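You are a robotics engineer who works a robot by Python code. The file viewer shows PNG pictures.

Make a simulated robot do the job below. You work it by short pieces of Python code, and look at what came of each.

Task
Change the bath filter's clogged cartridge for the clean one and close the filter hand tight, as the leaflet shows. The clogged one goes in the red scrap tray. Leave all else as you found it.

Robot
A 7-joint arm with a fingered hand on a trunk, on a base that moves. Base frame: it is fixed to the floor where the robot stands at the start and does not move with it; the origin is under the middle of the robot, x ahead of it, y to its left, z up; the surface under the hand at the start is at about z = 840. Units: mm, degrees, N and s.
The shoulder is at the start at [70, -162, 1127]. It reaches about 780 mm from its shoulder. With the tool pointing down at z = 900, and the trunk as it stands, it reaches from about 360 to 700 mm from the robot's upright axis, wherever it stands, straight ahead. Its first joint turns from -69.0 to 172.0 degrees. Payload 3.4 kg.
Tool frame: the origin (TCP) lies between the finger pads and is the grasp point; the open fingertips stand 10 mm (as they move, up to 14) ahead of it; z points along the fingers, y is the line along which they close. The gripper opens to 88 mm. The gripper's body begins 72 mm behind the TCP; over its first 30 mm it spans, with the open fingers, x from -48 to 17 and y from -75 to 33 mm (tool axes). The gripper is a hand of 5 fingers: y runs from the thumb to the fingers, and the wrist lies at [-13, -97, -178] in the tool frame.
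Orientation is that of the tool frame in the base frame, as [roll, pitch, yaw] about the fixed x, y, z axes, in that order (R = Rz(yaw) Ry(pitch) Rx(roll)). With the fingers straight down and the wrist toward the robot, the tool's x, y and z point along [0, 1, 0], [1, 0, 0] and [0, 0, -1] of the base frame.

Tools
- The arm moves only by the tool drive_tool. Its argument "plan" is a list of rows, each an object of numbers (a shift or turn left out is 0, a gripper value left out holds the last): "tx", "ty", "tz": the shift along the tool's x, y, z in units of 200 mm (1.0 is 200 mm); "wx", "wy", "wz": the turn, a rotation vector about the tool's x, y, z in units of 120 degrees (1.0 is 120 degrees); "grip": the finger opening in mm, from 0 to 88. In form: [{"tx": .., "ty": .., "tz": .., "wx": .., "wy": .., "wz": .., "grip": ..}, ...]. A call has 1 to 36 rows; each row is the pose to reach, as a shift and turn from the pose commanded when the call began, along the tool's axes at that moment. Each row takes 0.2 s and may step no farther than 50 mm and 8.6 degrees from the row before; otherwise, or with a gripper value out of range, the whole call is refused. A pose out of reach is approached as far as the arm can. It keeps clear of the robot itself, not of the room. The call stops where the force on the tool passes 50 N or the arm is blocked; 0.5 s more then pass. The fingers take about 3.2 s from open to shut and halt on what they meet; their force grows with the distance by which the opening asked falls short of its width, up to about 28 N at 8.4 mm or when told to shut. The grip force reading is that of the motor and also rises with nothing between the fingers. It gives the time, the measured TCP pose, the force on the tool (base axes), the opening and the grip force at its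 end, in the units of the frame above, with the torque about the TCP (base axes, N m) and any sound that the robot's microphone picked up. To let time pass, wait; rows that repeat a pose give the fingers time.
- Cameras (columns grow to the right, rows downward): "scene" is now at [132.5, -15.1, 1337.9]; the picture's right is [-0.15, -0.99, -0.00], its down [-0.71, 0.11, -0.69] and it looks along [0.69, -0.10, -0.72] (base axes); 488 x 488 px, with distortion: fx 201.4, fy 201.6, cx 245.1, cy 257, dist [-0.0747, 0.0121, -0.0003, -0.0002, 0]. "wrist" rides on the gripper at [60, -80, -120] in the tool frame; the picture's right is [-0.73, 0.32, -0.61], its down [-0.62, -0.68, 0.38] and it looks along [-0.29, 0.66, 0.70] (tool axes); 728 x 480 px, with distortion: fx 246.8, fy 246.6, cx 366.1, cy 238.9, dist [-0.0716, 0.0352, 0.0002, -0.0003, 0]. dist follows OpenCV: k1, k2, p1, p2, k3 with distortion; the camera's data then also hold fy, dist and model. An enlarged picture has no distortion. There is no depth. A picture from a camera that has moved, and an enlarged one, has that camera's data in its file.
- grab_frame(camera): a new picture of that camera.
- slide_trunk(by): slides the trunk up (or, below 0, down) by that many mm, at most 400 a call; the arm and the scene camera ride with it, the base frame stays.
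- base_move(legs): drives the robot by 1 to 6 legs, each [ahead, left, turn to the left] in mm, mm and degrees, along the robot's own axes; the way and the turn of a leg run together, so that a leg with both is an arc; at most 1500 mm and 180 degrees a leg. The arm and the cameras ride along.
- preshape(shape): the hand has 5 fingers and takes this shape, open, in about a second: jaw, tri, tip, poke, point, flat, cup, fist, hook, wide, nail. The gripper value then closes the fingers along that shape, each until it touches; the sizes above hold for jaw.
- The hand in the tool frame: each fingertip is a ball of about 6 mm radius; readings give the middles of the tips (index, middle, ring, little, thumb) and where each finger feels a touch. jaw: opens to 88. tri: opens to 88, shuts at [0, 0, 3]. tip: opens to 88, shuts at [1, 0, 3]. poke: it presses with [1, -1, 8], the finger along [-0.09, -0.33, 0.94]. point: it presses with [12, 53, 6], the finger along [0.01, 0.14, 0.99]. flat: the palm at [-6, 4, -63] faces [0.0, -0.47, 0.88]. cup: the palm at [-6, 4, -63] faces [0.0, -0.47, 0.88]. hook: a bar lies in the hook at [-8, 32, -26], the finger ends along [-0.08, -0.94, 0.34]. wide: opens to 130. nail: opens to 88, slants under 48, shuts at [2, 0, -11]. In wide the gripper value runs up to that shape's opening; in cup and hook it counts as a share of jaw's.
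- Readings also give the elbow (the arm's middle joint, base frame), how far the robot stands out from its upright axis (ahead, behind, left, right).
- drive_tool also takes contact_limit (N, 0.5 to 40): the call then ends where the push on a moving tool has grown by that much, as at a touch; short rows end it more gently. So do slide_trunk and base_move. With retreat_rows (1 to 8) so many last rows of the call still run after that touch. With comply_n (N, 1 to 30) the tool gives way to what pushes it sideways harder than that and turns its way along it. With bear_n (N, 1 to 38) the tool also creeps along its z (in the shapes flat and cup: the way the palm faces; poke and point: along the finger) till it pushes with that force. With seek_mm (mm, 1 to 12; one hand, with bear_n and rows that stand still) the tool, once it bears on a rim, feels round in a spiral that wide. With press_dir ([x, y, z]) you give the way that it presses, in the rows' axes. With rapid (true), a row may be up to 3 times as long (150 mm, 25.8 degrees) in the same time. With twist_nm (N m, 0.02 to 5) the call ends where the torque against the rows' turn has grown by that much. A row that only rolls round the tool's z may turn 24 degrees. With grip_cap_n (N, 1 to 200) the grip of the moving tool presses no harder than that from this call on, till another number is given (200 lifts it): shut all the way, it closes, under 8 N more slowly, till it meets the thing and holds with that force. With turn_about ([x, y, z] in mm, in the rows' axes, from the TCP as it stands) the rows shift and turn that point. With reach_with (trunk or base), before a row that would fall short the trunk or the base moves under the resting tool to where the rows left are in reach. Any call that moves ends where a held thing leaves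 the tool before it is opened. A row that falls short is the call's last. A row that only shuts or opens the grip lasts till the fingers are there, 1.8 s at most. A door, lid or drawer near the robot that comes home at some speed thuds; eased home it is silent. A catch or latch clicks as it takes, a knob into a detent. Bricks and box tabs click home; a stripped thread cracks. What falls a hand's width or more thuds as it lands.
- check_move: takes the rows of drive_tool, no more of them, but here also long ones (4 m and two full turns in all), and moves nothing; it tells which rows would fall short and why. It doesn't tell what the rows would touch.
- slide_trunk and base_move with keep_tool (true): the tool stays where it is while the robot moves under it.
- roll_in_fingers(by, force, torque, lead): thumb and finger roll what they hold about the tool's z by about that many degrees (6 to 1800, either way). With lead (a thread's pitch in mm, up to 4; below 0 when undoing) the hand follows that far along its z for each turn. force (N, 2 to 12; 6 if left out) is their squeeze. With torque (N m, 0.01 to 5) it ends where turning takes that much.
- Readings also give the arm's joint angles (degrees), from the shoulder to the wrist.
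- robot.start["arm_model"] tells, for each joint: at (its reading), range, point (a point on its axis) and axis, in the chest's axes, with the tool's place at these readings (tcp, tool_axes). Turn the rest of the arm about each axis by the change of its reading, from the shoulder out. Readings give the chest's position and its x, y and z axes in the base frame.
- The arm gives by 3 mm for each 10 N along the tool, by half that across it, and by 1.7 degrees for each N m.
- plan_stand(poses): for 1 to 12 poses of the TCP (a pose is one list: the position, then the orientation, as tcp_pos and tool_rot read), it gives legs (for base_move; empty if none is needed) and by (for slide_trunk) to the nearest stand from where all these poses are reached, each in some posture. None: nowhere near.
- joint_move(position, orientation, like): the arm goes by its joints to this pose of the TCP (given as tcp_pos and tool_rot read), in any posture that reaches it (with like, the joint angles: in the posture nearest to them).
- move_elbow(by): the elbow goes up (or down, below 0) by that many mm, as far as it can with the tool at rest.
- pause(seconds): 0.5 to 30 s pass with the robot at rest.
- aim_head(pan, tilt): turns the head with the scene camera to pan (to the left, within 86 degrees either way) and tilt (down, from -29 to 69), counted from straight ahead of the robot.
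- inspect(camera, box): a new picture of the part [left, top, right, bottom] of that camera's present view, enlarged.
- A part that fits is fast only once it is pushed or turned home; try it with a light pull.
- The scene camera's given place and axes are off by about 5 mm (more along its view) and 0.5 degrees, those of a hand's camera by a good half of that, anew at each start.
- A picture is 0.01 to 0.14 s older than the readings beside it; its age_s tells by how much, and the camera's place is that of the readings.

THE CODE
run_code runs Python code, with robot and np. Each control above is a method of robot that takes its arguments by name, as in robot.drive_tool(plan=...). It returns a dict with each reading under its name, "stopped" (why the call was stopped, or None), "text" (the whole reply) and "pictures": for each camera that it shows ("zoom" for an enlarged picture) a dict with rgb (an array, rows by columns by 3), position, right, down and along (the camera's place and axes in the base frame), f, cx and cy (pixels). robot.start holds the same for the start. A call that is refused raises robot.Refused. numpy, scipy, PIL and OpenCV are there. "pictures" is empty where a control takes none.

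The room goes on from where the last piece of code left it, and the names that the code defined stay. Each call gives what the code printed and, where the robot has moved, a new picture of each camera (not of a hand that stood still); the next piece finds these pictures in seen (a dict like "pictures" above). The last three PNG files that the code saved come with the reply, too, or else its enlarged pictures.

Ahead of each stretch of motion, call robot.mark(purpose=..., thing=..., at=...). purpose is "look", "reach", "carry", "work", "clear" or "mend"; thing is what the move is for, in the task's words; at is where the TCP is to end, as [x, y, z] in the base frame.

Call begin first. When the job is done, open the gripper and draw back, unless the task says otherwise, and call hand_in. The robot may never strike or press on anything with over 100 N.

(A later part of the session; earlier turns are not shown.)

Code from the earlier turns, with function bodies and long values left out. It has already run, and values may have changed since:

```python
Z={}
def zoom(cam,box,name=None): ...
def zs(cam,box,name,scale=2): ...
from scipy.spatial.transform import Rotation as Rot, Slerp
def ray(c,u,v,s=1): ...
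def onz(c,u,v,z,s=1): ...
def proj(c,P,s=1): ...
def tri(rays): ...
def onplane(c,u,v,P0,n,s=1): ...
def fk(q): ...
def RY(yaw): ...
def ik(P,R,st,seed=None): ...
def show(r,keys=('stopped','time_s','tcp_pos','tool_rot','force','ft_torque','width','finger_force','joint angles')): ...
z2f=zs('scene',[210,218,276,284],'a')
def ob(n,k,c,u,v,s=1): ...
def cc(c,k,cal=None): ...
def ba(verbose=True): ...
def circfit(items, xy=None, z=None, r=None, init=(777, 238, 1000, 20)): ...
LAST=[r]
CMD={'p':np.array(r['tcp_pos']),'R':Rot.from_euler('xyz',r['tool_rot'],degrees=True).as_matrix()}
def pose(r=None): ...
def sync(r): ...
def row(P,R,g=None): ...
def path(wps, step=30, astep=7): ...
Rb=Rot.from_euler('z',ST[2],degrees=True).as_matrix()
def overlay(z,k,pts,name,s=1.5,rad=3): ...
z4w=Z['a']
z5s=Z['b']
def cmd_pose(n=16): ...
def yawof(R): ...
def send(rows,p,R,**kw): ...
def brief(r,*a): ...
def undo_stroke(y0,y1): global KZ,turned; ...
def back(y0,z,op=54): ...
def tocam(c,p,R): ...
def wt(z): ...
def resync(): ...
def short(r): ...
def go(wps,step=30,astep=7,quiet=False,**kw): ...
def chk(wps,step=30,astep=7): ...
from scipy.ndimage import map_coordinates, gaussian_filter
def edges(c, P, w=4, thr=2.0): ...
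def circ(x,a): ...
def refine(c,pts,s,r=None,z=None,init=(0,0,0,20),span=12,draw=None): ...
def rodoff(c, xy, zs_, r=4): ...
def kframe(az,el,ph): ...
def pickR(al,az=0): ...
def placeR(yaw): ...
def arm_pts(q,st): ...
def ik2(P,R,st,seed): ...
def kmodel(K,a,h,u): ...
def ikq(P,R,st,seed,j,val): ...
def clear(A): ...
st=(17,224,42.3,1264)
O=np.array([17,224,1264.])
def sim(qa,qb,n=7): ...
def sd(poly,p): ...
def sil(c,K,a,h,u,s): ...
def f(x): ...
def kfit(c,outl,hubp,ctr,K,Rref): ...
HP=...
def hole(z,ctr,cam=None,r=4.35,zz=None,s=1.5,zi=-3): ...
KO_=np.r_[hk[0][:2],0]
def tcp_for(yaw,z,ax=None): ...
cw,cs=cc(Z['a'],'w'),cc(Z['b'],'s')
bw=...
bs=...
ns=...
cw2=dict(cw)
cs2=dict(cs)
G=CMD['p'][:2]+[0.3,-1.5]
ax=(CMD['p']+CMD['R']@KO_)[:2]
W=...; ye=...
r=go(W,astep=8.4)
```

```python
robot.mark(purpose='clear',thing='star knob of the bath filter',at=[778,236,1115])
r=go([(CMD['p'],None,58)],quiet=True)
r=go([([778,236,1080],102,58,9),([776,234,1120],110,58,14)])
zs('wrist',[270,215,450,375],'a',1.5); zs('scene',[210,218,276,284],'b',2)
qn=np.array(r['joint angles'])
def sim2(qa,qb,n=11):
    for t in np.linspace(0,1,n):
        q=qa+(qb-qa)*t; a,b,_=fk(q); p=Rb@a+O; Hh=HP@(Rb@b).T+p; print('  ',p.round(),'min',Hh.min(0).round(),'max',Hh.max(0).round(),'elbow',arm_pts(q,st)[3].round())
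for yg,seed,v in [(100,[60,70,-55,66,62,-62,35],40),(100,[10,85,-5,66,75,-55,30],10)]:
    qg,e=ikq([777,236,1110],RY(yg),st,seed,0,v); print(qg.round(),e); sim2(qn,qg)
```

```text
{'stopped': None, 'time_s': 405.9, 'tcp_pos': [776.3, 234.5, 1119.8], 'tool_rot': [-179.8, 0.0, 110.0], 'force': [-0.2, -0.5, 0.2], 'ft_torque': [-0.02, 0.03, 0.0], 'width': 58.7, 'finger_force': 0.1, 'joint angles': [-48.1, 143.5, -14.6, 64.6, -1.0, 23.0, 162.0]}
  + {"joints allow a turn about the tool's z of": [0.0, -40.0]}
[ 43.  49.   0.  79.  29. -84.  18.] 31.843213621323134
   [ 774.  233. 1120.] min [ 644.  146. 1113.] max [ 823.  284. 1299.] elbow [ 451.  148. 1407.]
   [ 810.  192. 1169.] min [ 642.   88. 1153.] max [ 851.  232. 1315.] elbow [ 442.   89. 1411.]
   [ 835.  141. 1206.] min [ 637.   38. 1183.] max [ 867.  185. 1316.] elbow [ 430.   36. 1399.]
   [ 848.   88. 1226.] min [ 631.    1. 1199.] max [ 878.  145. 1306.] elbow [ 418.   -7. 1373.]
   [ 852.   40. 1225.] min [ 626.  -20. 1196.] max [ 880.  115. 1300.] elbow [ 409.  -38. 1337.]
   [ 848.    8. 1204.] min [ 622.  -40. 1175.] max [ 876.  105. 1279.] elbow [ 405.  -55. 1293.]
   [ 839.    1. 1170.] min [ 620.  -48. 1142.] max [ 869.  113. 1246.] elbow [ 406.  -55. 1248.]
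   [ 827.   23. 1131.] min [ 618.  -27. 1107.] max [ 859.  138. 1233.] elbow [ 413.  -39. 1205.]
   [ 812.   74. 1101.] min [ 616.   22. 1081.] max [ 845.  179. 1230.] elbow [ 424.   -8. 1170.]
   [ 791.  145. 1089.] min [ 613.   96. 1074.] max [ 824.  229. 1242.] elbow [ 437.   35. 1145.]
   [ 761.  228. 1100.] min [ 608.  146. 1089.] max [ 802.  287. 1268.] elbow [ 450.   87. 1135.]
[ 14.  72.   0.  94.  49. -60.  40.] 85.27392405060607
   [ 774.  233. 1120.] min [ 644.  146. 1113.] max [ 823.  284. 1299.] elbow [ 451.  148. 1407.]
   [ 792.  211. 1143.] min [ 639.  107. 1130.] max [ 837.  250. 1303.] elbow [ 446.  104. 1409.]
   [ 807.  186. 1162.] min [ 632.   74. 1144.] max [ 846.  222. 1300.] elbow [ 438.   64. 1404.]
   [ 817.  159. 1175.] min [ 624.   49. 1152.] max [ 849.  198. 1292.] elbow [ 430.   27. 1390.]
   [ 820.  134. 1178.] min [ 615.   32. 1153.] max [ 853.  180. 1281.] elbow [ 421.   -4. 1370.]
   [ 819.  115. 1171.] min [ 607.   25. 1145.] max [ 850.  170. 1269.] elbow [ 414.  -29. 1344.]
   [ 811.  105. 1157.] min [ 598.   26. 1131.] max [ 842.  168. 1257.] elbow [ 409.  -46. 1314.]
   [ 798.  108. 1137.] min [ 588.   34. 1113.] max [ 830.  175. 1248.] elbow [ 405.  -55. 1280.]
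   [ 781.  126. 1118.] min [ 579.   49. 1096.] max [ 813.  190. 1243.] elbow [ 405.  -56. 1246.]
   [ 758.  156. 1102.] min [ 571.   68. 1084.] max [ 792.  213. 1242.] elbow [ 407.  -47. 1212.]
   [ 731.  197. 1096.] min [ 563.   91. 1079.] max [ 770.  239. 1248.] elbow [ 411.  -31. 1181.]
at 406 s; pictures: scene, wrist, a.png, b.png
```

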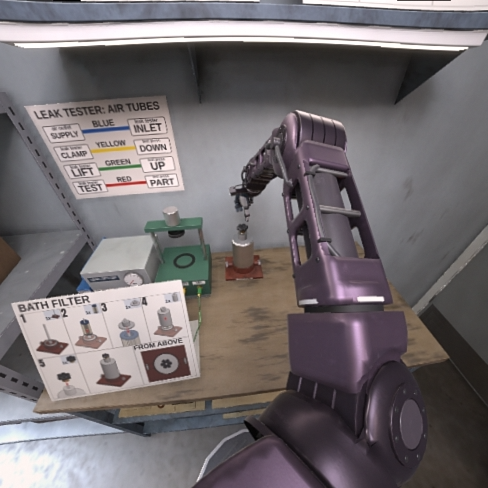

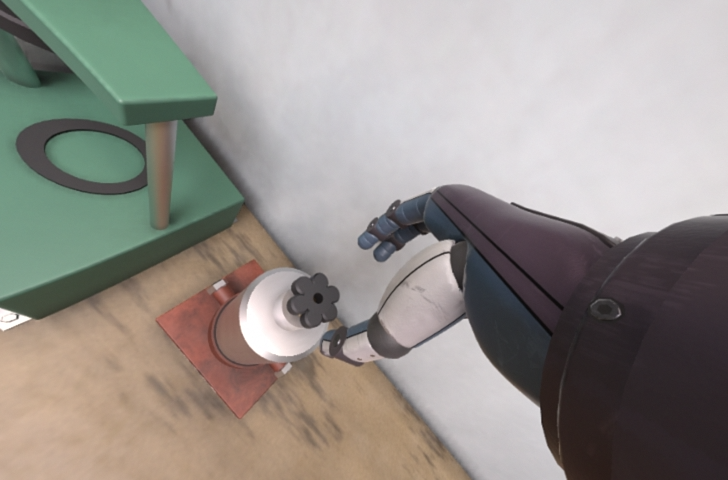

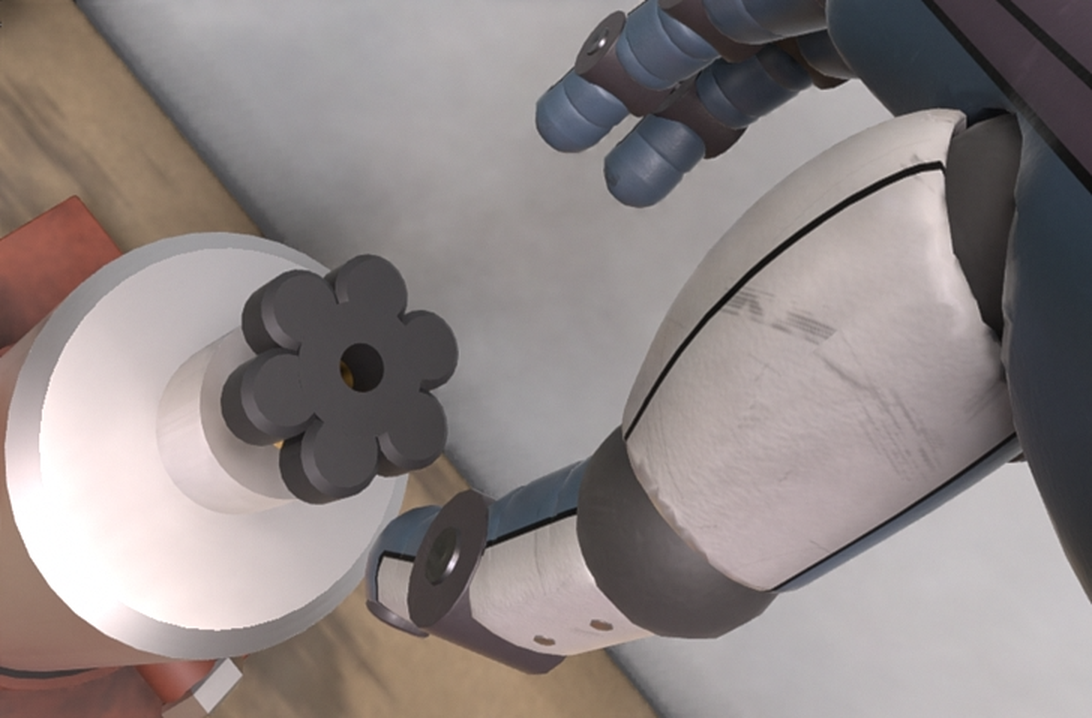

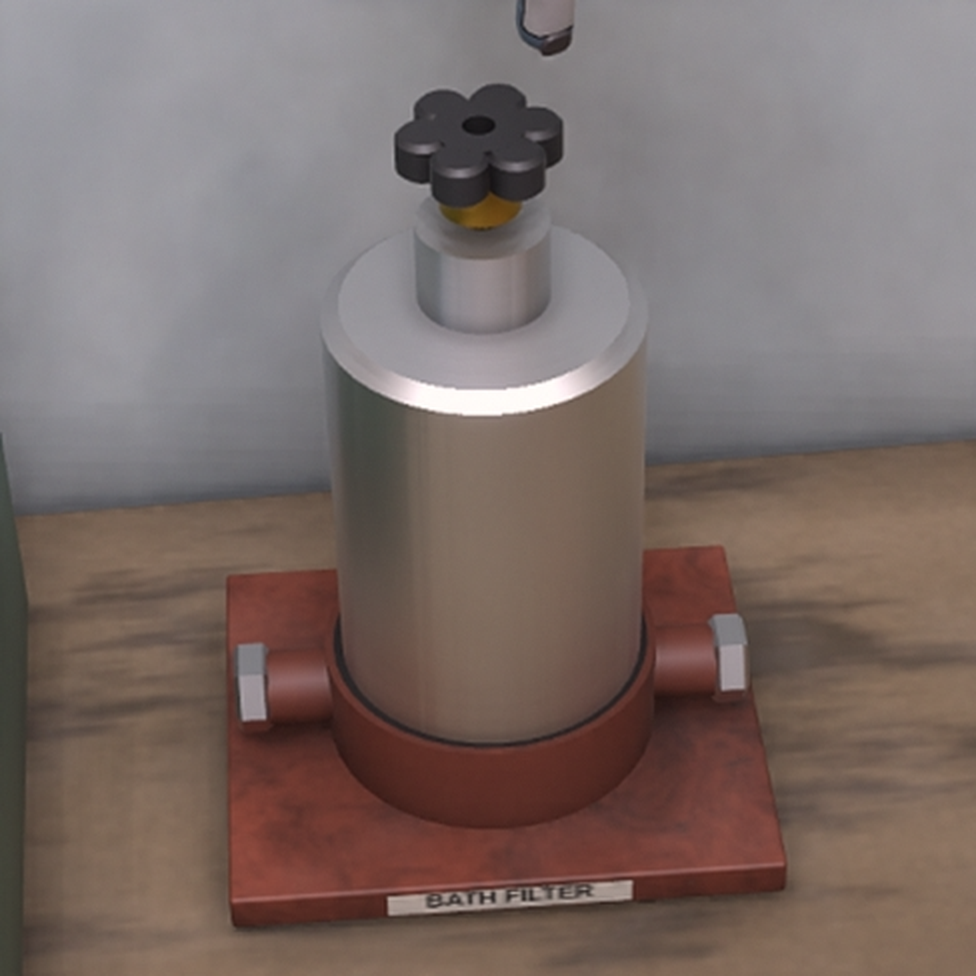

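```python
for P,yg,seed,v in [([770,225,1125],100,[88,66,-85,66,66,-62,37],88),([765,200,1125],105,[70,70,-55,66,66,-62,37],70)]:
    qg,e=ikq(P,RY(yg),st,seed,0,v); print(qg.round(),e); sim2(qn,qg)
```

```text
[ 88.  68. -79.  68.  66. -67.  35.] 6.155162334945636e-13
   [ 774.  233. 1120.] min [ 644.  146. 1113.] max [ 823.  284. 1299.] elbow [ 451.  148. 1407.]
   [ 815.  153. 1200.] min [ 638.   61. 1183.] max [ 851.  204. 1344.] elbow [ 431.   85. 1427.]
   [ 831.   63. 1249.] min [ 624.  -17. 1226.] max [ 863.  125. 1358.] elbow [ 409.   28. 1426.]
   [ 830.  -22. 1259.] min [ 609.  -76. 1232.] max [ 860.   59. 1346.] elbow [ 390.  -21. 1406.]
   [ 820.  -84. 1233.] min [ 600. -138. 1205.] max [ 850.   18. 1315.] elbow [ 379.  -55. 1372.]
   [ 811. -109. 1182.] min [ 598. -164. 1155.] max [ 842.    7. 1276.] elbow [ 377.  -73. 1332.]
   [ 806.  -92. 1125.] min [ 605. -148. 1101.] max [ 837.   27. 1241.] elbow [ 385.  -74. 1293.]
   [ 804.  -36. 1081.] min [ 616.  -93. 1062.] max [ 837.   75. 1220.] elbow [ 402.  -59. 1262.]
   [ 801.   47. 1063.] min [ 628.  -11. 1049.] max [ 835.  144. 1223.] elbow [ 425.  -31. 1245.]
   [ 791.  139. 1079.] min [ 635.   82. 1069.] max [ 825.  218. 1251.] elbow [ 448.    5. 1246.]
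   [ 770.  225. 1125.] min [ 632.  151. 1118.] max [ 813.  289. 1303.] elbow [ 466.   43. 1266.]
[ 70.  70. -52.  70.  62. -72.  24.] 2.995220286658243e-12
   [ 774.  233. 1120.] min [ 644.  146. 1113.] max [ 823.  284. 1299.] elbow [ 451.  148. 1407.]
   [ 814.  172. 1193.] min [ 640.   75. 1176.] max [ 852.  219. 1337.] elbow [ 435.   91. 1423.]
   [ 835.   98. 1244.] min [ 630.   10. 1221.] max [ 868.  154. 1352.] elbow [ 417.   38. 1422.]
   [ 841.   23. 1266.] min [ 620.  -42. 1239.] max [ 871.   95. 1347.] elbow [ 400.   -8. 1406.]
   [ 836.  -39. 1256.] min [ 612.  -89. 1227.] max [ 866.   56. 1332.] elbow [ 389.  -42. 1378.]
   [ 828.  -75. 1220.] min [ 609. -126. 1193.] max [ 858.   38. 1300.] elbow [ 385.  -63. 1342.]
   [ 819.  -75. 1172.] min [ 611. -127. 1147.] max [ 850.   45. 1272.] elbow [ 389.  -69. 1305.]
   [ 812.  -39. 1127.] min [ 617.  -92. 1106.] max [ 845.   77. 1253.] elbow [ 400.  -61. 1271.]
   [ 803.   28. 1099.] min [ 624.  -26. 1084.] max [ 837.  129. 1249.] elbow [ 418.  -40. 1246.]
   [ 789.  112. 1098.] min [ 630.   56. 1087.] max [ 822.  190. 1266.] elbow [ 439.   -9. 1235.]
   [ 765.  200. 1125.] min [ 631.  119. 1118.] max [ 811.  257. 1303.] elbow [ 459.   28. 1238.]
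at 406 s; pictures: none, as the robot has not moved
```

```python
from scipy.optimize import minimize
PG=np.array([765,205,1120.]); qg,e=ikq(PG,RY(110),st,[70,70,-55,66,66,-62,30],0,72); print(qg.round(),e)
ts=np.linspace(0,1,9)
def legs(qm):
    out=[]
    for a,b in ((qn,qm),(qm,qg)): out.append(np.array([Rb@fk(a+(b-a)*t)[0]+O for t in ts]))
    return out
mid0=(qn+qg)/2
def cost(qm):
    T=np.concatenate(legs(qm)); return np.linalg.norm(np.diff(T,axis=0),axis=1).sum()+.5*(np.maximum(0,1112-T[:,2])**2).sum()+.5*(np.maximum(0,T[:,0]-810)**2).sum()+.5*(np.maximum(0,T[:,1]-250)**2).sum()+.05*((qm-mid0)**2).sum()
qm=minimize(cost,mid0,method='L-BFGS-B',options=dict(maxiter=30)).x; print(qm.round()); sim2(qn,qm,7); print(); sim2(qm,qg,7)
```

```text
[ 72.  70. -56.  69.  67. -68.  18.] 3.372815413552058e-13
[ 10.  85. -10.  89.  36. -17.  89.]
   [ 774.  233. 1120.] min [ 644.  146. 1113.] max [ 823.  284. 1299.] elbow [ 451.  148. 1407.]
   [ 786.  201. 1149.] min [ 635.   88. 1135.] max [ 831.  236. 1310.] elbow [ 441.   87. 1411.]
   [ 792.  176. 1167.] min [ 622.   45. 1147.] max [ 832.  199. 1307.] elbow [ 428.   32. 1398.]
   [ 794.  161. 1174.] min [ 610.   22. 1151.] max [ 829.  178. 1294.] elbow [ 416.  -12. 1370.]
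   [ 792.  162. 1175.] min [ 599.   20. 1149.] max [ 825.  173. 1281.] elbow [ 407.  -43. 1331.]
   [ 786.  182. 1173.] min [ 589.   36. 1147.] max [ 818.  194. 1276.] elbow [ 404.  -56. 1285.]
   [ 774.  221. 1177.] min [ 580.   68. 1151.] max [ 807.  235. 1277.] elbow [ 407.  -52. 1239.]

   [ 774.  221. 1177.] min [ 580.   68. 1151.] max [ 807.  235. 1277.] elbow [ 407.  -52. 1239.]
   [ 791.  199. 1157.] min [ 590.   64. 1132.] max [ 824.  216. 1265.] elbow [ 412.  -45. 1229.]
   [ 799.  187. 1137.] min [ 600.   67. 1114.] max [ 832.  219. 1255.] elbow [ 420.  -34. 1222.]
   [ 799.  184. 1120.] min [ 609.   75. 1100.] max [ 832.  225. 1257.] elbow [ 429.  -20. 1219.]
   [ 792.  188. 1111.] min [ 618.   86. 1094.] max [ 825.  235. 1264.] elbow [ 439.   -5. 1221.]
   [ 780.  196. 1110.] min [ 627.  101. 1098.] max [ 821.  246. 1277.] elbow [ 450.   11. 1229.]
   [ 765.  205. 1120.] min [ 636.  117. 1113.] max [ 814.  255. 1298.] elbow [ 459.   27. 1241.]
at 406 s; pictures: none, as the robot has not moved
```

```python
c=cc(Z['a'],'w'); K=onz(c,362,368,1065.5,1.5)
an=[np.degrees(np.arctan2(*(onz(c,u,v,1065.5,1.5)-K)[1::-1]))+90 for u,v in [(299,352),(338,302),(402,321),(421,385),(381,433),(316,417)]]
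NOTCH=np.degrees(np.angle(np.mean(np.exp(6j*np.radians(an)))))/6%60; print(K,NOTCH)
PG=np.array([765,205,1128.]); qg,e=ikq(PG,RY(110),st,qg,0,73)
Pm=Rb@fk(qm)[0]+O; Em=Rot.from_matrix(Rb@fk(qm)[1]).as_euler('xyz',degrees=True)
robot.mark(purpose='reach',thing='star knob of the bath filter',at=[778,237,1063])
r=robot.joint_move(position=Pm.tolist(),orientation=Em.tolist(),like=qm.tolist()); LAST[0]=r; show(r)
qm2=np.array(r['joint angles']); assert np.abs(qm2-qm).max()<25,qm2
T=np.array([Rb@fk(qm2+(qg-qm2)*t)[0]+O for t in np.linspace(0,1,21)]); assert T[:,2].min()>1105,T
r=robot.joint_move(position=PG.tolist(),orientation=[180,0,110],like=qg.tolist()); LAST[0]=r; show(r)
resync(); print(CMD['p'],yawof(CMD['R']))
```

```text
[ 776.68  236.66 1065.5 ] 38.81751216543282
{'stopped': None, 'time_s': 408.6, 'tcp_pos': [774.6, 222.5, 1177.2], 'tool_rot': [142.0, -38.2, 109.8], 'force': [0.3, -0.4, -0.8], 'ft_torque': [-0.05, 0.01, 0.03], 'width': 58.7, 'finger_force': 0.0, 'joint angles': [8.0, 85.1, -8.7, 89.7, 34.8, -17.4, 90.8]}
{'stopped': None, 'time_s': 410.8, 'tcp_pos': [765.3, 204.0, 1128.1], 'tool_rot': [-179.9, -0.3, 110.2], 'force': [-0.3, 0.0, 0.4], 'ft_torque': [-0.03, 0.02, 0.03], 'width': 58.7, 'finger_force': 0.1, 'joint angles': [70.7, 69.8, -51.8, 68.7, 65.6, -70.5, 17.3]}
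[ 764.92  204.99 1127.85] 110.04036579353684
at 411 s; pictures: scene, wrist
```

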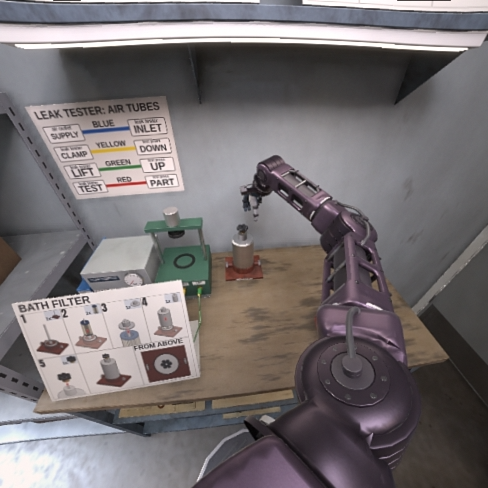

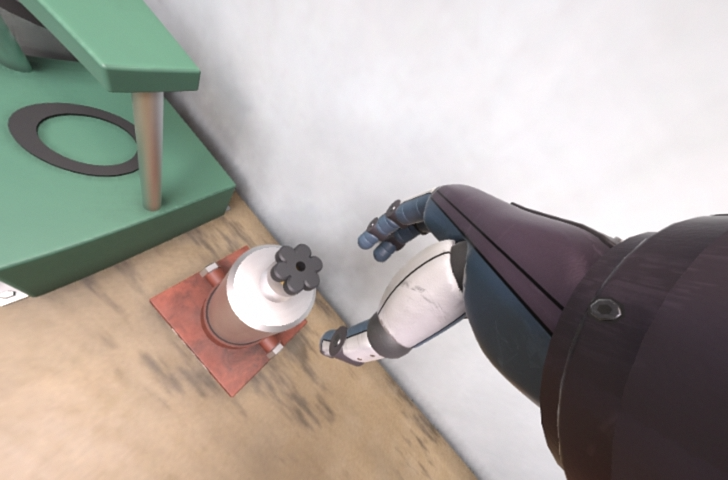

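```python
CMD['R']=RY(110); KO_=np.array([0,-1.8,0]); AXIS=np.array([776.8,236.1]); KZ=1063.0; turned=40
chk([(tcp_for(99,1088),99,58,15),(tcp_for(99,KZ),99,56,8),(tcp_for(25,KZ),25),(tcp_for(145,KZ),145),(tcp_for(25,KZ),25)],astep=15)
r=go([(tcp_for(99,1088),99,58,15),(tcp_for(99,KZ),99,56,7)])
zs('wrist',[270,215,450,375],'c',1.5)
def grip_turn(y0,y1,push=1.2,astep=10,**kw):
    global KZ,turned
    r=send([row(CMD['p'],CMD['R'],0)],CMD['p'].copy(),CMD['R'],**({'grip_cap_n':kw.pop('grip_cap_n')} if 'grip_cap_n' in kw else {})); brief(r,'  grip')
    n=int(np.ceil((y0-y1)/astep)); dz=1.25*(y0-y1)/360; rows=[]
    for i in range(1,n+1):
        y=y0+(y1-y0)*i/n; P=tcp_for(y,KZ-dz*i/n-push*min(1,i/2)); rows.append(row(P,RY(y),0))
    r=send(rows,P,RY(y1),**kw); d=y0-r['tool_rot'][2]; KZ-=1.25*d/360; turned+=d; brief(r,round(turned)); return r
robot.mark(purpose='work',thing='star knob of the bath filter',at=tcp_for(25,1058).tolist())
r=grip_turn(99,25,astep=7,twist_nm=0.2,grip_cap_n=8)
zs('wrist',[270,215,450,375],'a',1.5); zs('scene',[210,218,276,284],'b',2);
```

```text
29 every row is in reach
{'stopped': None, 'time_s': 412.8, 'tcp_pos': [778.0, 237.0, 1061.6], 'tool_rot': [-180.0, 0.0, 99.0], 'force': [0.0, 0.2, -0.1], 'ft_torque': [-0.01, -0.01, -0.01], 'width': 56.9, 'finger_force': 0.0, 'joint angles': [66.9, 63.2, -56.9, 65.3, 55.1, -65.3, 34.9]}
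  + {"joints allow a turn about the tool's z of": [70.0, -50.0]}
  grip None 414.8 [779.7, 237.5, 1061.3] [-180.0, 0.0, 99.0] F [1.5, -0.3, -0.3] T [0.05, -0.03, 0.01] w 33.1 {'mean force': [0.95, 0.03, 0.21]}
114 None 417.6 [776.6, 234.9, 1061.5] [180.0, 0.1, 25.0] F [0.2, -0.5, 0.0] T [0.01, 0.08, -0.01] w 32.3 {}
at 418 s; pictures: scene, wrist, c.png, a.png, b.png
```

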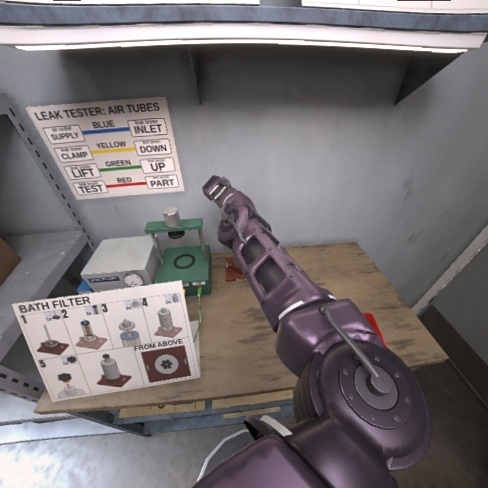

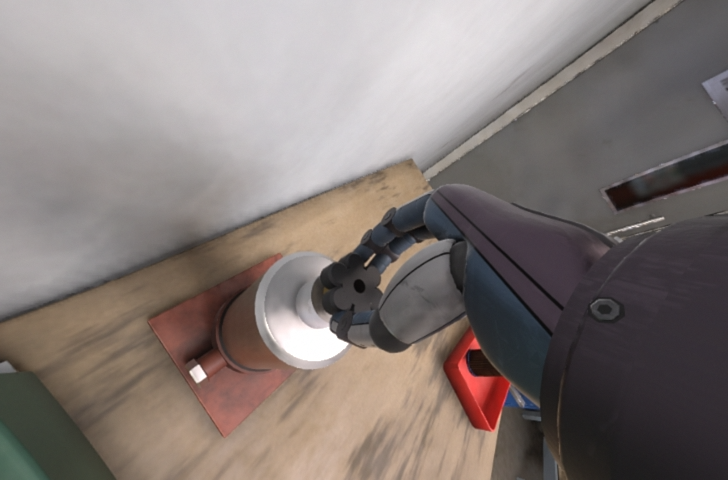

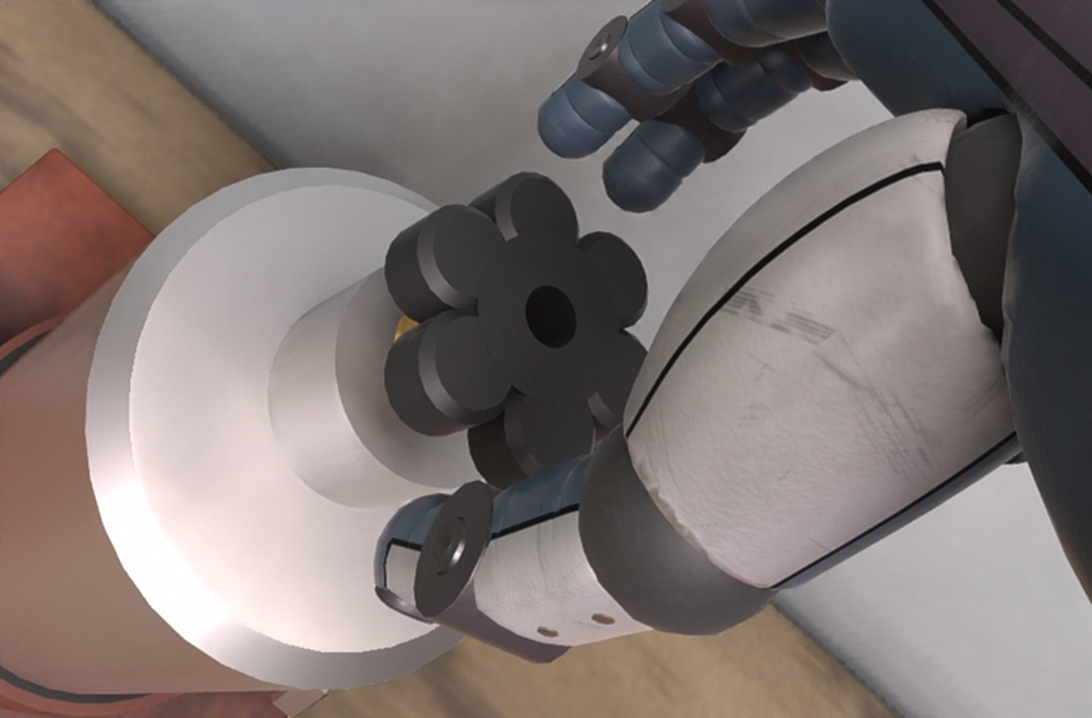

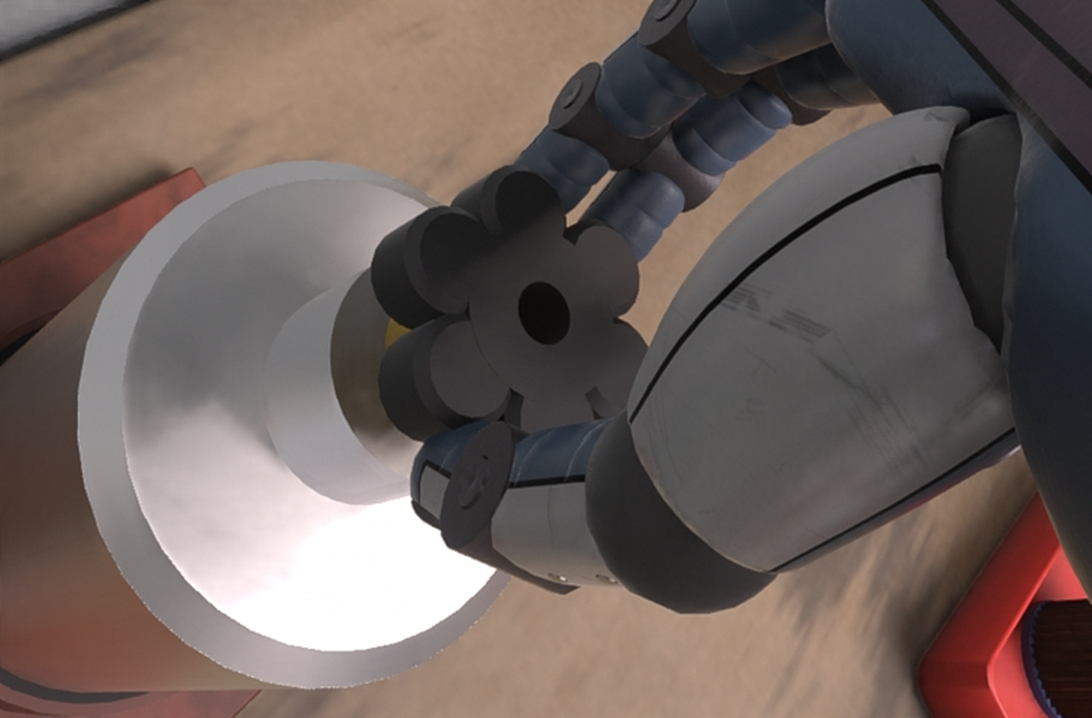

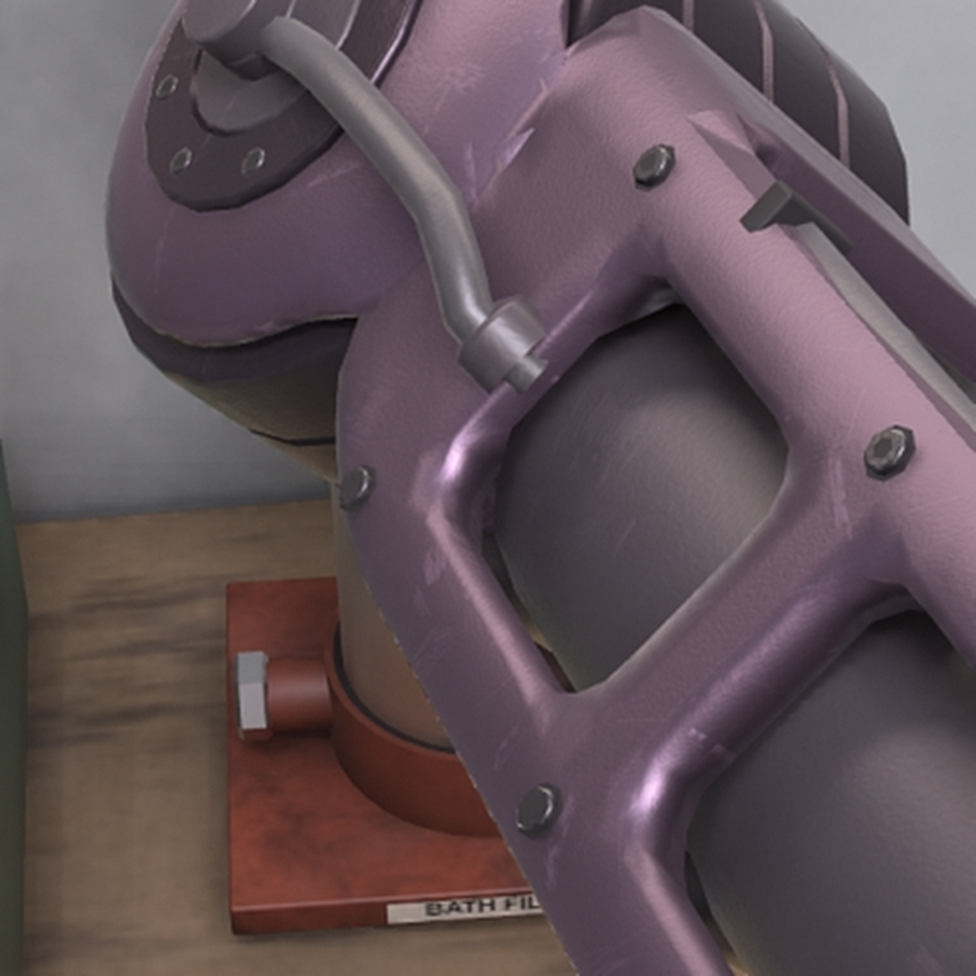

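```python
def knob_state(z):
    c=wt(z); g=gaussian_filter(z['rgb'].astype(float).mean(2),1.0)
    u0,v0=proj(c,[0,-2,-2.5])[0]; gg=gaussian_filter(g,7); y0,x0=int(v0)-35,int(u0)-35
    dv,du=np.unravel_index(gg[y0:y0+70,x0:x0+70].argmin(),(70,70))
    K=hole(z,(x0+du,y0+dv),zz=-2.5,s=1)[0][:3]; K=hole(z,proj(c,K)[0],zz=-2.5,s=1)[0][:3]
    gm=np.hypot(*np.gradient(np.log(g+10))); gm=np.minimum(gm,.06); best=[]
    t=np.radians(np.linspace(-85,85,18))
    for ph in range(-30,30):
        b=np.radians(60*np.arange(6)+ph+30)[:,None]
        P=np.concatenate([np.stack([15*np.sin(b)+rr*np.sin(b+t),15*np.cos(b)+rr*np.cos(b+t),np.full((6,18),dep)],-1).reshape(-1,3) for dep,rr in((0,5.8),(1.2,7))])+K
        uv=proj(c,P); best.append(map_coordinates(gm,[uv[:,1],uv[:,0]],order=1).mean())
    return K,int(np.argmax(gaussian_filter(np.array(best),2,mode='wrap')))-30
def knob_height(z):
    c=cc(z,'s'); a=np.radians([150,165,180,195,210]); P=circ([776.3,236,1010.6,39],a)
    g=gaussian_filter(z['rgb'].astype(float).mean(2),2.0); u0,v0=proj(c,[776.3,236,1063])[0]; y0,x0=int(v0)-9,int(u0)-9
    dv,du=np.unravel_index(g[y0:y0+18,x0:x0+18].argmin(),(18,18))
    b=refine(c,proj(c,P),1,r=39,z=1010.6,init=(776,236,1010,39),span=7)[0]
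    h=hole(None,(x0+du,y0+dv),cam=c,zz=1063,s=1,zi=1063)[0]
    return round(onplane(c,*proj(c,h[:3])[0],b[:3],np.array([1.,0,0]))[2],2)
print(knob_state(Z['a']),knob_state(Z['c']),knob_state(z4w),'tight',knob_height(z2f),knob_height(z5s))
def ret(y1,op=57):
    y=yawof(CMD['R']); p=CMD['p'].copy(); rows=[row(p,CMD['R'],op)]; e=p-tcp_for(y,KZ)
    n=int(np.ceil(abs(y-y1)/14))
    if np.linalg.norm(Rot.from_matrix(CMD['R'].T@RY(y)).as_rotvec())>1e-4 or np.linalg.norm(e)>3: n=int(np.ceil(abs(y-y1)/8.3))
    for t in np.linspace(0,1,n+1)[1:]: a=y+(y1-y)*t; rows.append(row(tcp_for(a,KZ)+e*(1-t),RY(a),op))
    r=send(rows,tcp_for(y1,KZ),RY(y1))
    if short(r): resync(); show(r)
    w=zs('wrist',[270,215,450,375],'a',1.5); s=zs('scene',[210,218,276,284],'b',2)
    K,ph=knob_state(w); h=knob_height(s); print('  back',r['tcp_pos'],r['force'],'knob',K,'phase',ph,'top',h); return r,ph,h
r,ph,h=ret(146)
```

```text
(array([ 1.  , -2.74, -2.5 ]), 4) (array([-0.18, -2.51, -2.5 ]), 0) (array([ 1.8 , -0.62, -2.5 ]), 1) tight 1060.45 1061.51
  back [777.7, 237.8, 1063.0] [-1.0, 0.1, -0.8] knob [-1.06 -2.67 -2.5 ] phase 3 top 1065.61
at 421 s; pictures: scene, wrist, a.png, b.png
```

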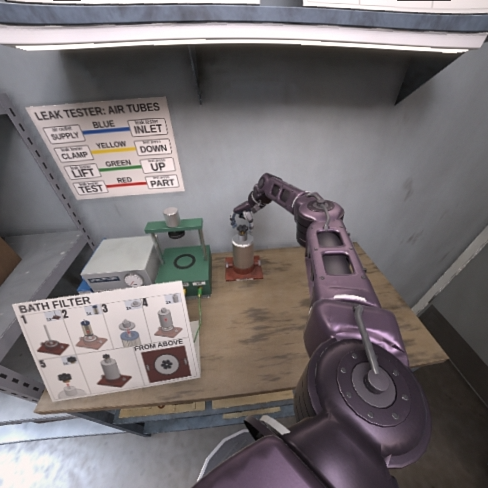

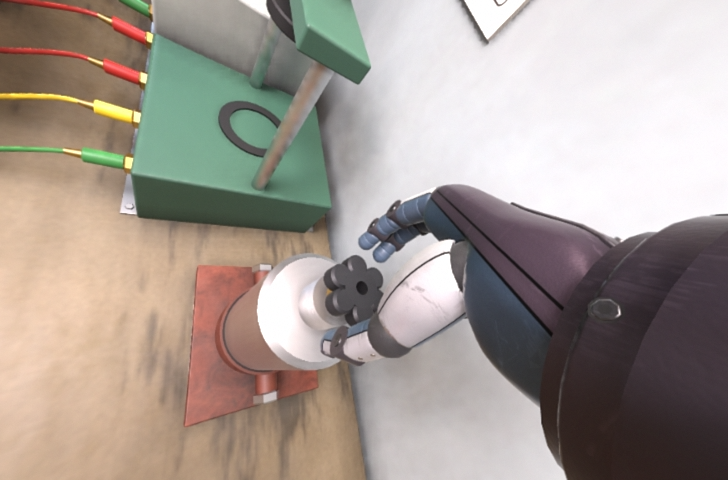

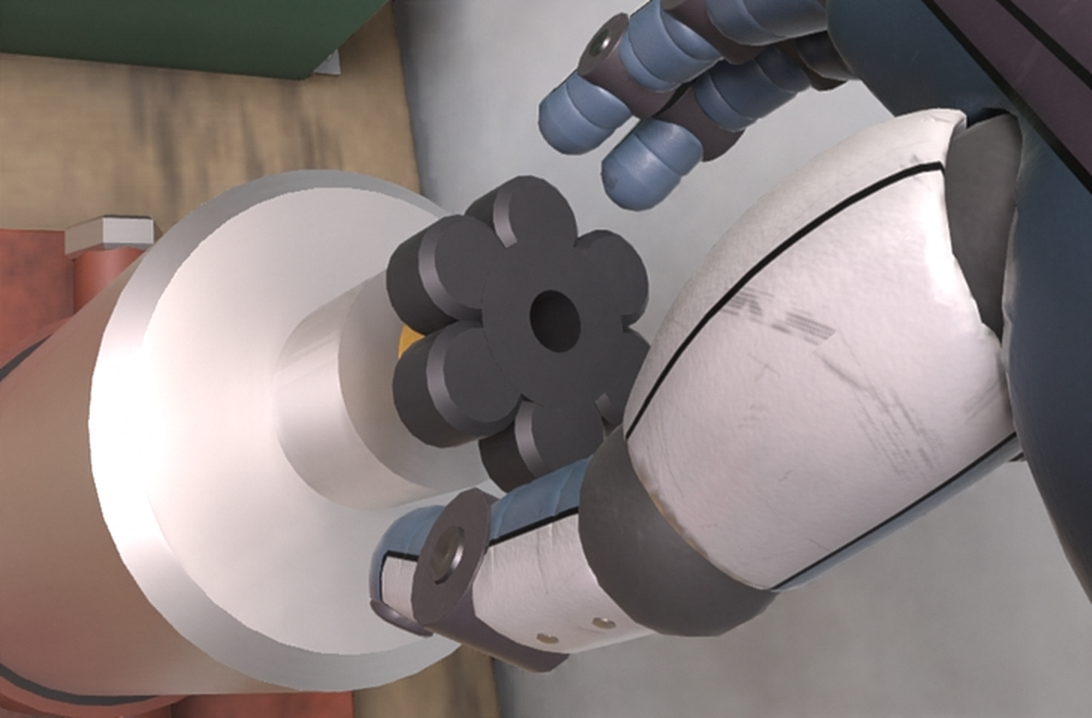

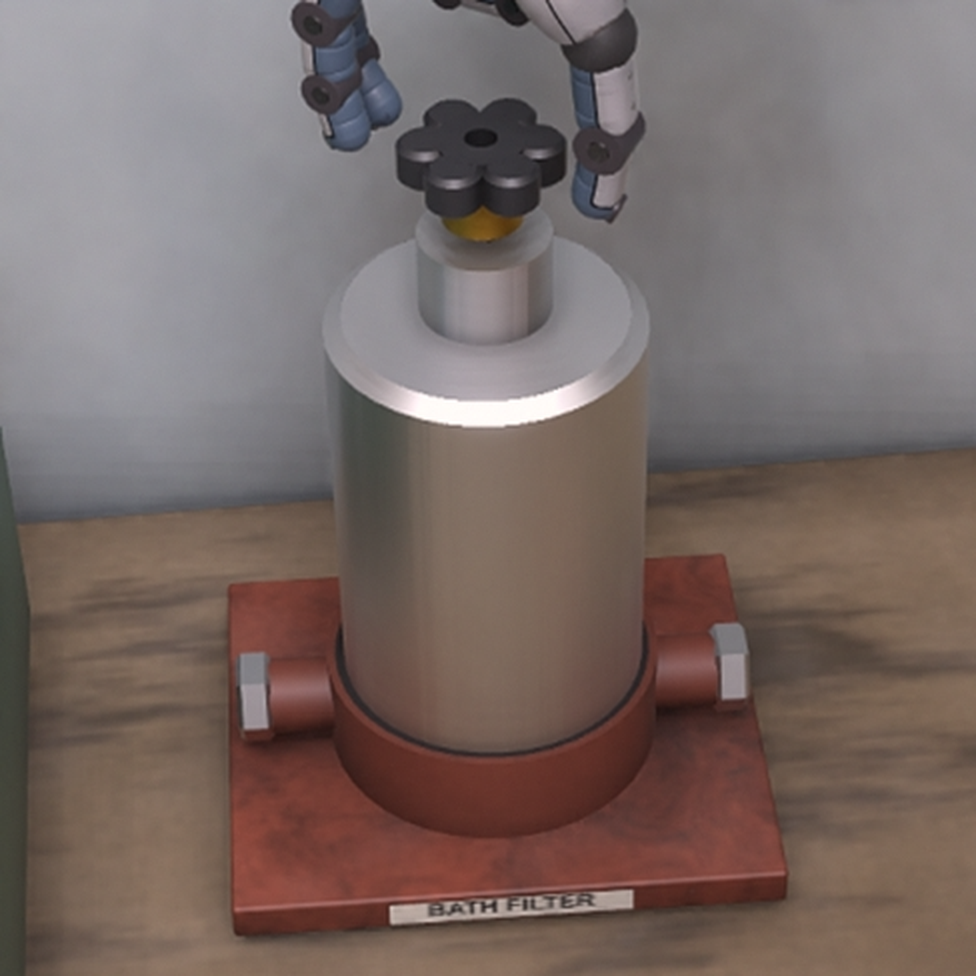

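```python
for i in range(3):
    r=grip_turn(146,float(np.clip(26-ph,23,30)),astep=10,twist_nm=0.2,push=1.5)
    if r['stopped'] or short(r): break
    r,ph,h=ret(146)
    if abs(ph)>12: break
```

```text
grip None 423.2 [777.8, 238.2, 1061.8] [-179.8, -0.2, 145.9] F [1.4, 1.2, 0.7] T [0.06, -0.04, 0.04] w 34.1 {'mean force': [0.94, 0.89, -0.12]}
237 None 426.6 [777.0, 234.0, 1061.4] [-179.9, -0.4, 23.1] F [0.2, -1.1, 0.1] T [0.01, 0.01, -0.05] w 31.8 {}
  back [778.1, 237.7, 1063.0] [-0.4, 0.7, -0.1] knob [-0.29 -3.56 -2.5 ] phase 5 top 1065.05
  grip None 431.9 [778.9, 237.0, 1062.0] [-179.9, 0.1, 146.0] F [2.3, -0.5, 0.2] T [-0.01, -0.02, 0.02] w 33.8 {'mean force': [0.44, 0.36, 0.03]}
358 None 434.9 [776.4, 234.1, 1060.0] [-179.6, 0.0, 24.7] F [-2.8, -1.5, -1.1] T [-0.05, 0.02, 0.03] w 31.5 {}
  back [779.4, 236.8, 1061.4] [-0.3, 0.6, 0.6] knob [-0.63 -2.01 -2.5 ] phase 6 top 1064.76
  grip None 440.4 [779.6, 237.4, 1060.6] [180.0, -0.1, 148.1] F [1.3, 0.7, 0.1] T [0.05, 0.0, 0.02] w 34.6 {'mean force': [0.49, 0.53, 0.16]}
479 None 443.8 [776.1, 234.5, 1058.4] [-179.8, 0.2, 24.8] F [-2.7, -1.2, 0.3] T [-0.01, 0.0, 0.03] w 32.0 {}
  back [777.3, 237.0, 1062.5] [-0.5, 1.4, 0.2] knob [-0.27 -2.51 -2.5 ] phase 7 top 1064.35
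at 448 s; pictures: scene, wrist, a.png, b.png
```

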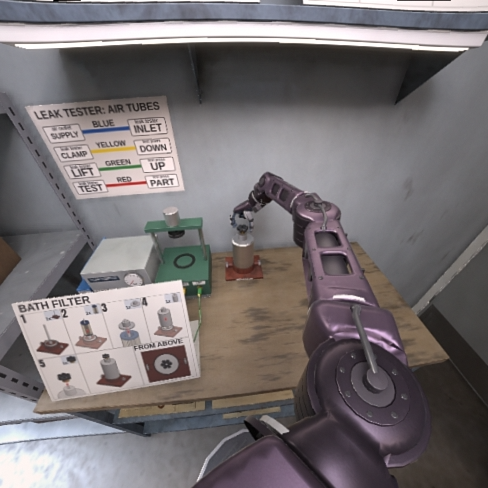

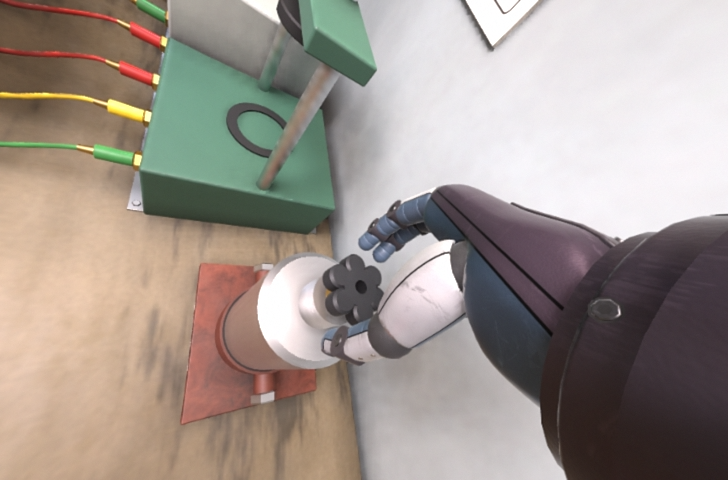

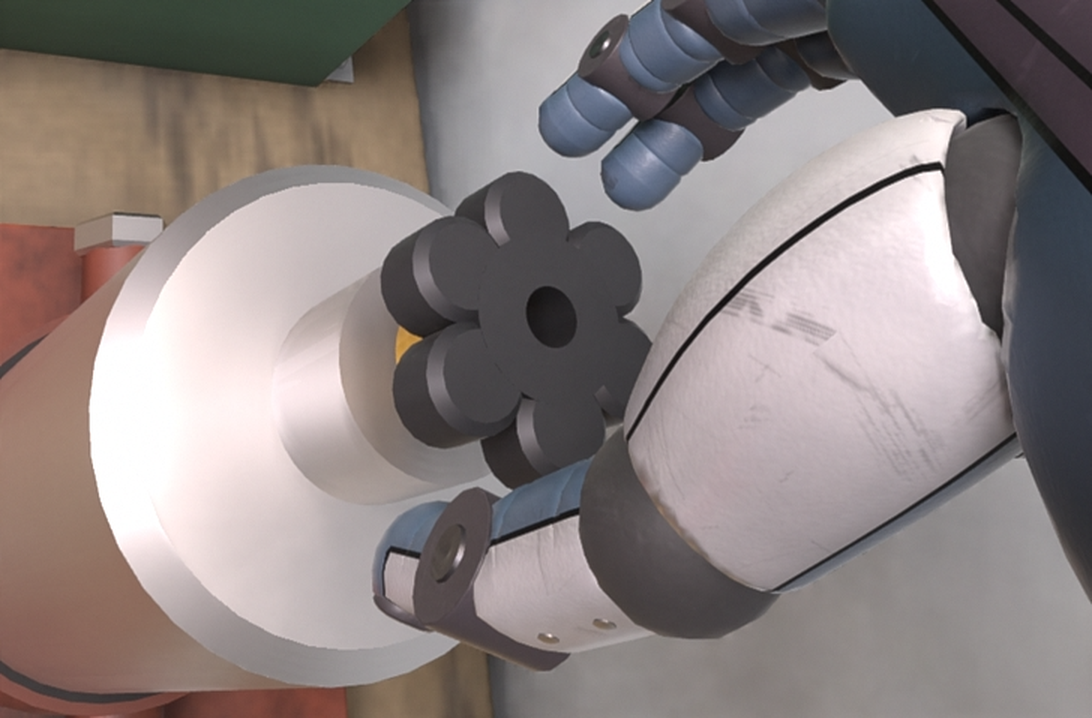

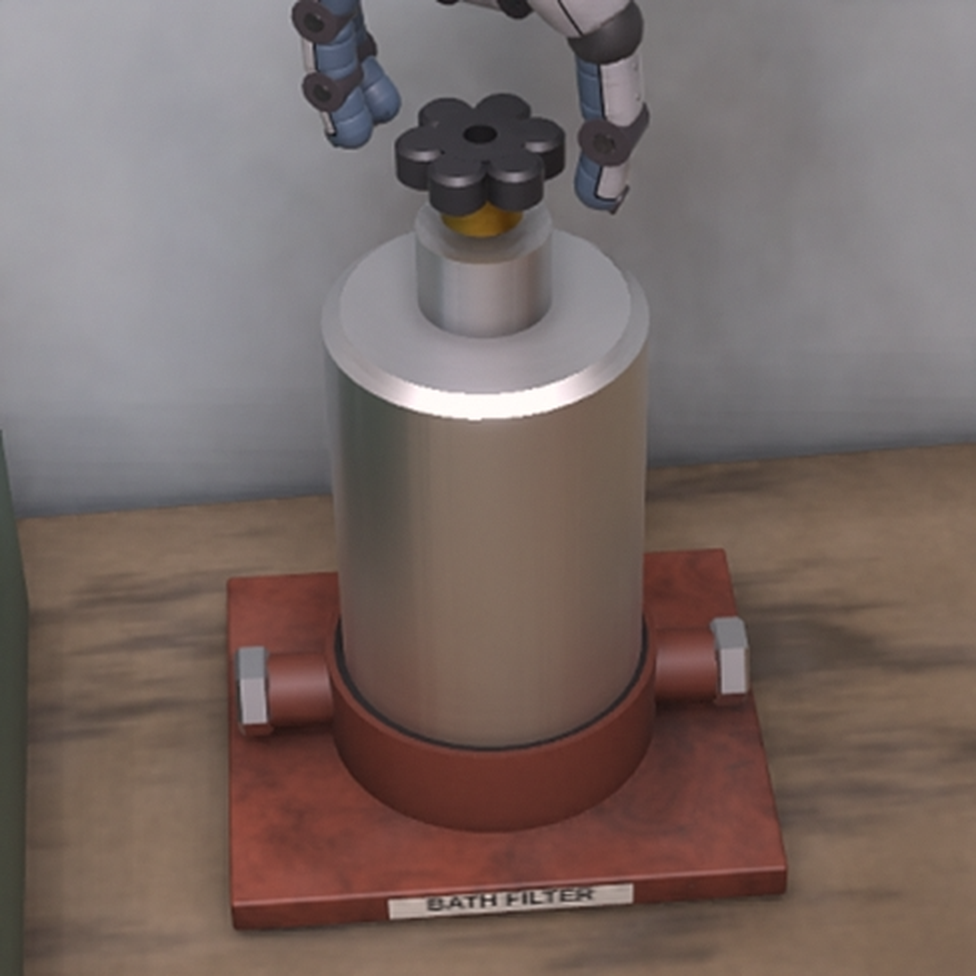

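```python
def snap():
    p,R=cmd_pose(40); R=R.as_matrix(); y=yawof(R); tilt=np.degrees(np.arccos(-R[2,2]))
    CMD['p']=p; CMD['R']=RY(y) if tilt<0.5 else R; return np.round(p,1),round(y,1),round(tilt,2)
print(snap(),tcp_for(148,KZ))
def grip_turn(y1,push=1.0,astep=10,**kw):
    global KZ,turned
    y0=yawof(CMD['R']); e=CMD['p']-tcp_for(y0,KZ)
    if np.linalg.norm(Rot.from_matrix(CMD['R'].T@RY(y0)).as_rotvec())>1e-4: astep=min(astep,8.3)
    r=send([row(CMD['p'],CMD['R'],0)],CMD['p'].copy(),CMD['R'],**({'grip_cap_n':kw.pop('grip_cap_n')} if 'grip_cap_n' in kw else {}))
    n=int(np.ceil((y0-y1)/astep)); dz=1.25*(y0-y1)/360; rows=[]
    for i in range(1,n+1):
        y=y0+(y1-y0)*i/n; P=tcp_for(y,KZ-dz*i/n-push*min(1,i/3))+e*max(0,1-i/4); rows.append(row(P,RY(y),0))
    r=send(rows,P,RY(y1),**kw); d=y0-r['tool_rot'][2]; KZ-=1.25*d/360; turned+=d; brief(r,round(turned)); return r
for i in range(8):
    r=grip_turn(26,twist_nm=0.2)
    if r['stopped'] or short(r): break
    print('  ',snap())
    r,ph,h=ret(148); KZ=float(np.clip(h-2.8,KZ-.4,KZ+.4))
    if abs(ph)>12 or h<1060.9: break
```

```text
(array([ 777.4,  237.5, 1061.6]), np.float64(148.0), np.float64(0.06)) [ 777.75  237.63 1061.47]
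602 None 453.3 [776.8, 233.4, 1060.3] [-179.8, -0.2, 25.8] F [-4.0, 0.0, 0.2] T [0.02, 0.06, 0.01] w 31.9 {}
   (array([ 777.7,  234.7, 1060.1]), np.float64(26.1), np.float64(0.15))
  back [778.3, 236.5, 1060.4] [0.3, 0.5, -0.7] knob [-1.05 -1.83 -2.5 ] phase 8 top 1063.92
724 None 461.7 [776.9, 236.3, 1057.6] [-179.9, 0.0, 25.8] F [-2.8, -1.5, 0.1] T [0.0, 0.01, 0.01] w 33.9 {}
   (array([ 777.3,  234. , 1059.7]), np.float64(25.9), np.float64(0.16))
  back [778.7, 237.5, 1061.1] [0.7, -0.3, -0.2] knob [-0.15 -3.18 -2.5 ] phase 9 top 1063.34
846 None 471.0 [776.7, 235.1, 1057.6] [-179.9, 0.1, 26.1] F [-1.9, 0.2, -0.3] T [-0.03, -0.04, 0.02] w 33.3 {}
   (array([ 777.9,  234.4, 1058.9]), np.float64(25.8), np.float64(0.15))
  back [779.6, 238.8, 1058.8] [-0.2, 1.1, 0.0] knob [-0.2  -3.05 -2.5 ] phase 8 top 1063.04
968 None 479.9 [776.6, 234.7, 1057.9] [-179.9, -0.2, 26.2] F [-0.8, -1.8, 0.8] T [-0.02, 0.0, 0.04] w 32.9 {}
   (array([ 777.3,  234.5, 1058.9]), np.float64(26.1), np.float64(0.12))
  back [778.4, 237.3, 1059.7] [-0.4, 0.3, 1.1] knob [-0.56 -3.01 -2.5 ] phase 9 top 1062.67
1090 None 488.4 [776.9, 234.9, 1058.8] [-179.9, 0.0, 26.0] F [-1.2, 1.3, 0.2] T [0.01, 0.04, 0.02] w 33.3 {}
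   (array([ 777.8,  234.6, 1058.5]), np.float64(26.1), np.float64(0.02))
  back [776.1, 238.1, 1059.6] [0.5, -0.5, -0.1] knob [-1.11 -3.07 -2.5 ] phase 10 top 1062.28
1211 None 496.9 [778.2, 234.1, 1058.1] [-179.9, 0.0, 26.1] F [-2.6, -2.0, -0.3] T [-0.03, -0.03, 0.02] w 30.3 {}
   (array([ 777.5,  234.6, 1058.1]), np.float64(26.0), np.float64(0.12))
  back [776.4, 237.3, 1058.1] [-0.2, 0.0, 0.3] knob [-1.77 -1.23 -2.5 ] phase 11 top 1061.74
1334 None 505.8 [777.6, 233.6, 1058.3] [-180.0, 0.0, 25.7] F [-2.4, -2.7, 0.1] T [0.07, 0.05, 0.05] w 31.2 {}
   (array([ 777.3,  234.2, 1057.5]), np.float64(25.9), np.float64(0.2))
  back [776.1, 238.7, 1059.5] [0.4, -0.4, 0.6] knob [-1.86 -2.46 -2.5 ] phase 9 top 1061.34
1456 None 514.2 [776.7, 234.0, 1057.4] [-179.9, -0.3, 26.0] F [-2.3, 0.2, 0.5] T [-0.01, 0.04, 0.09] w 32.1 {}
   (array([ 777.8,  234.8, 1057.3]), np.float64(26.0), np.float64(0.13))
  back [777.1, 236.7, 1058.0] [-0.5, -0.1, -0.8] knob [-2.36 -2.05 -2.5 ] phase 12 top 1061.02
at 518 s; pictures: scene, wrist, a.png, b.png
```

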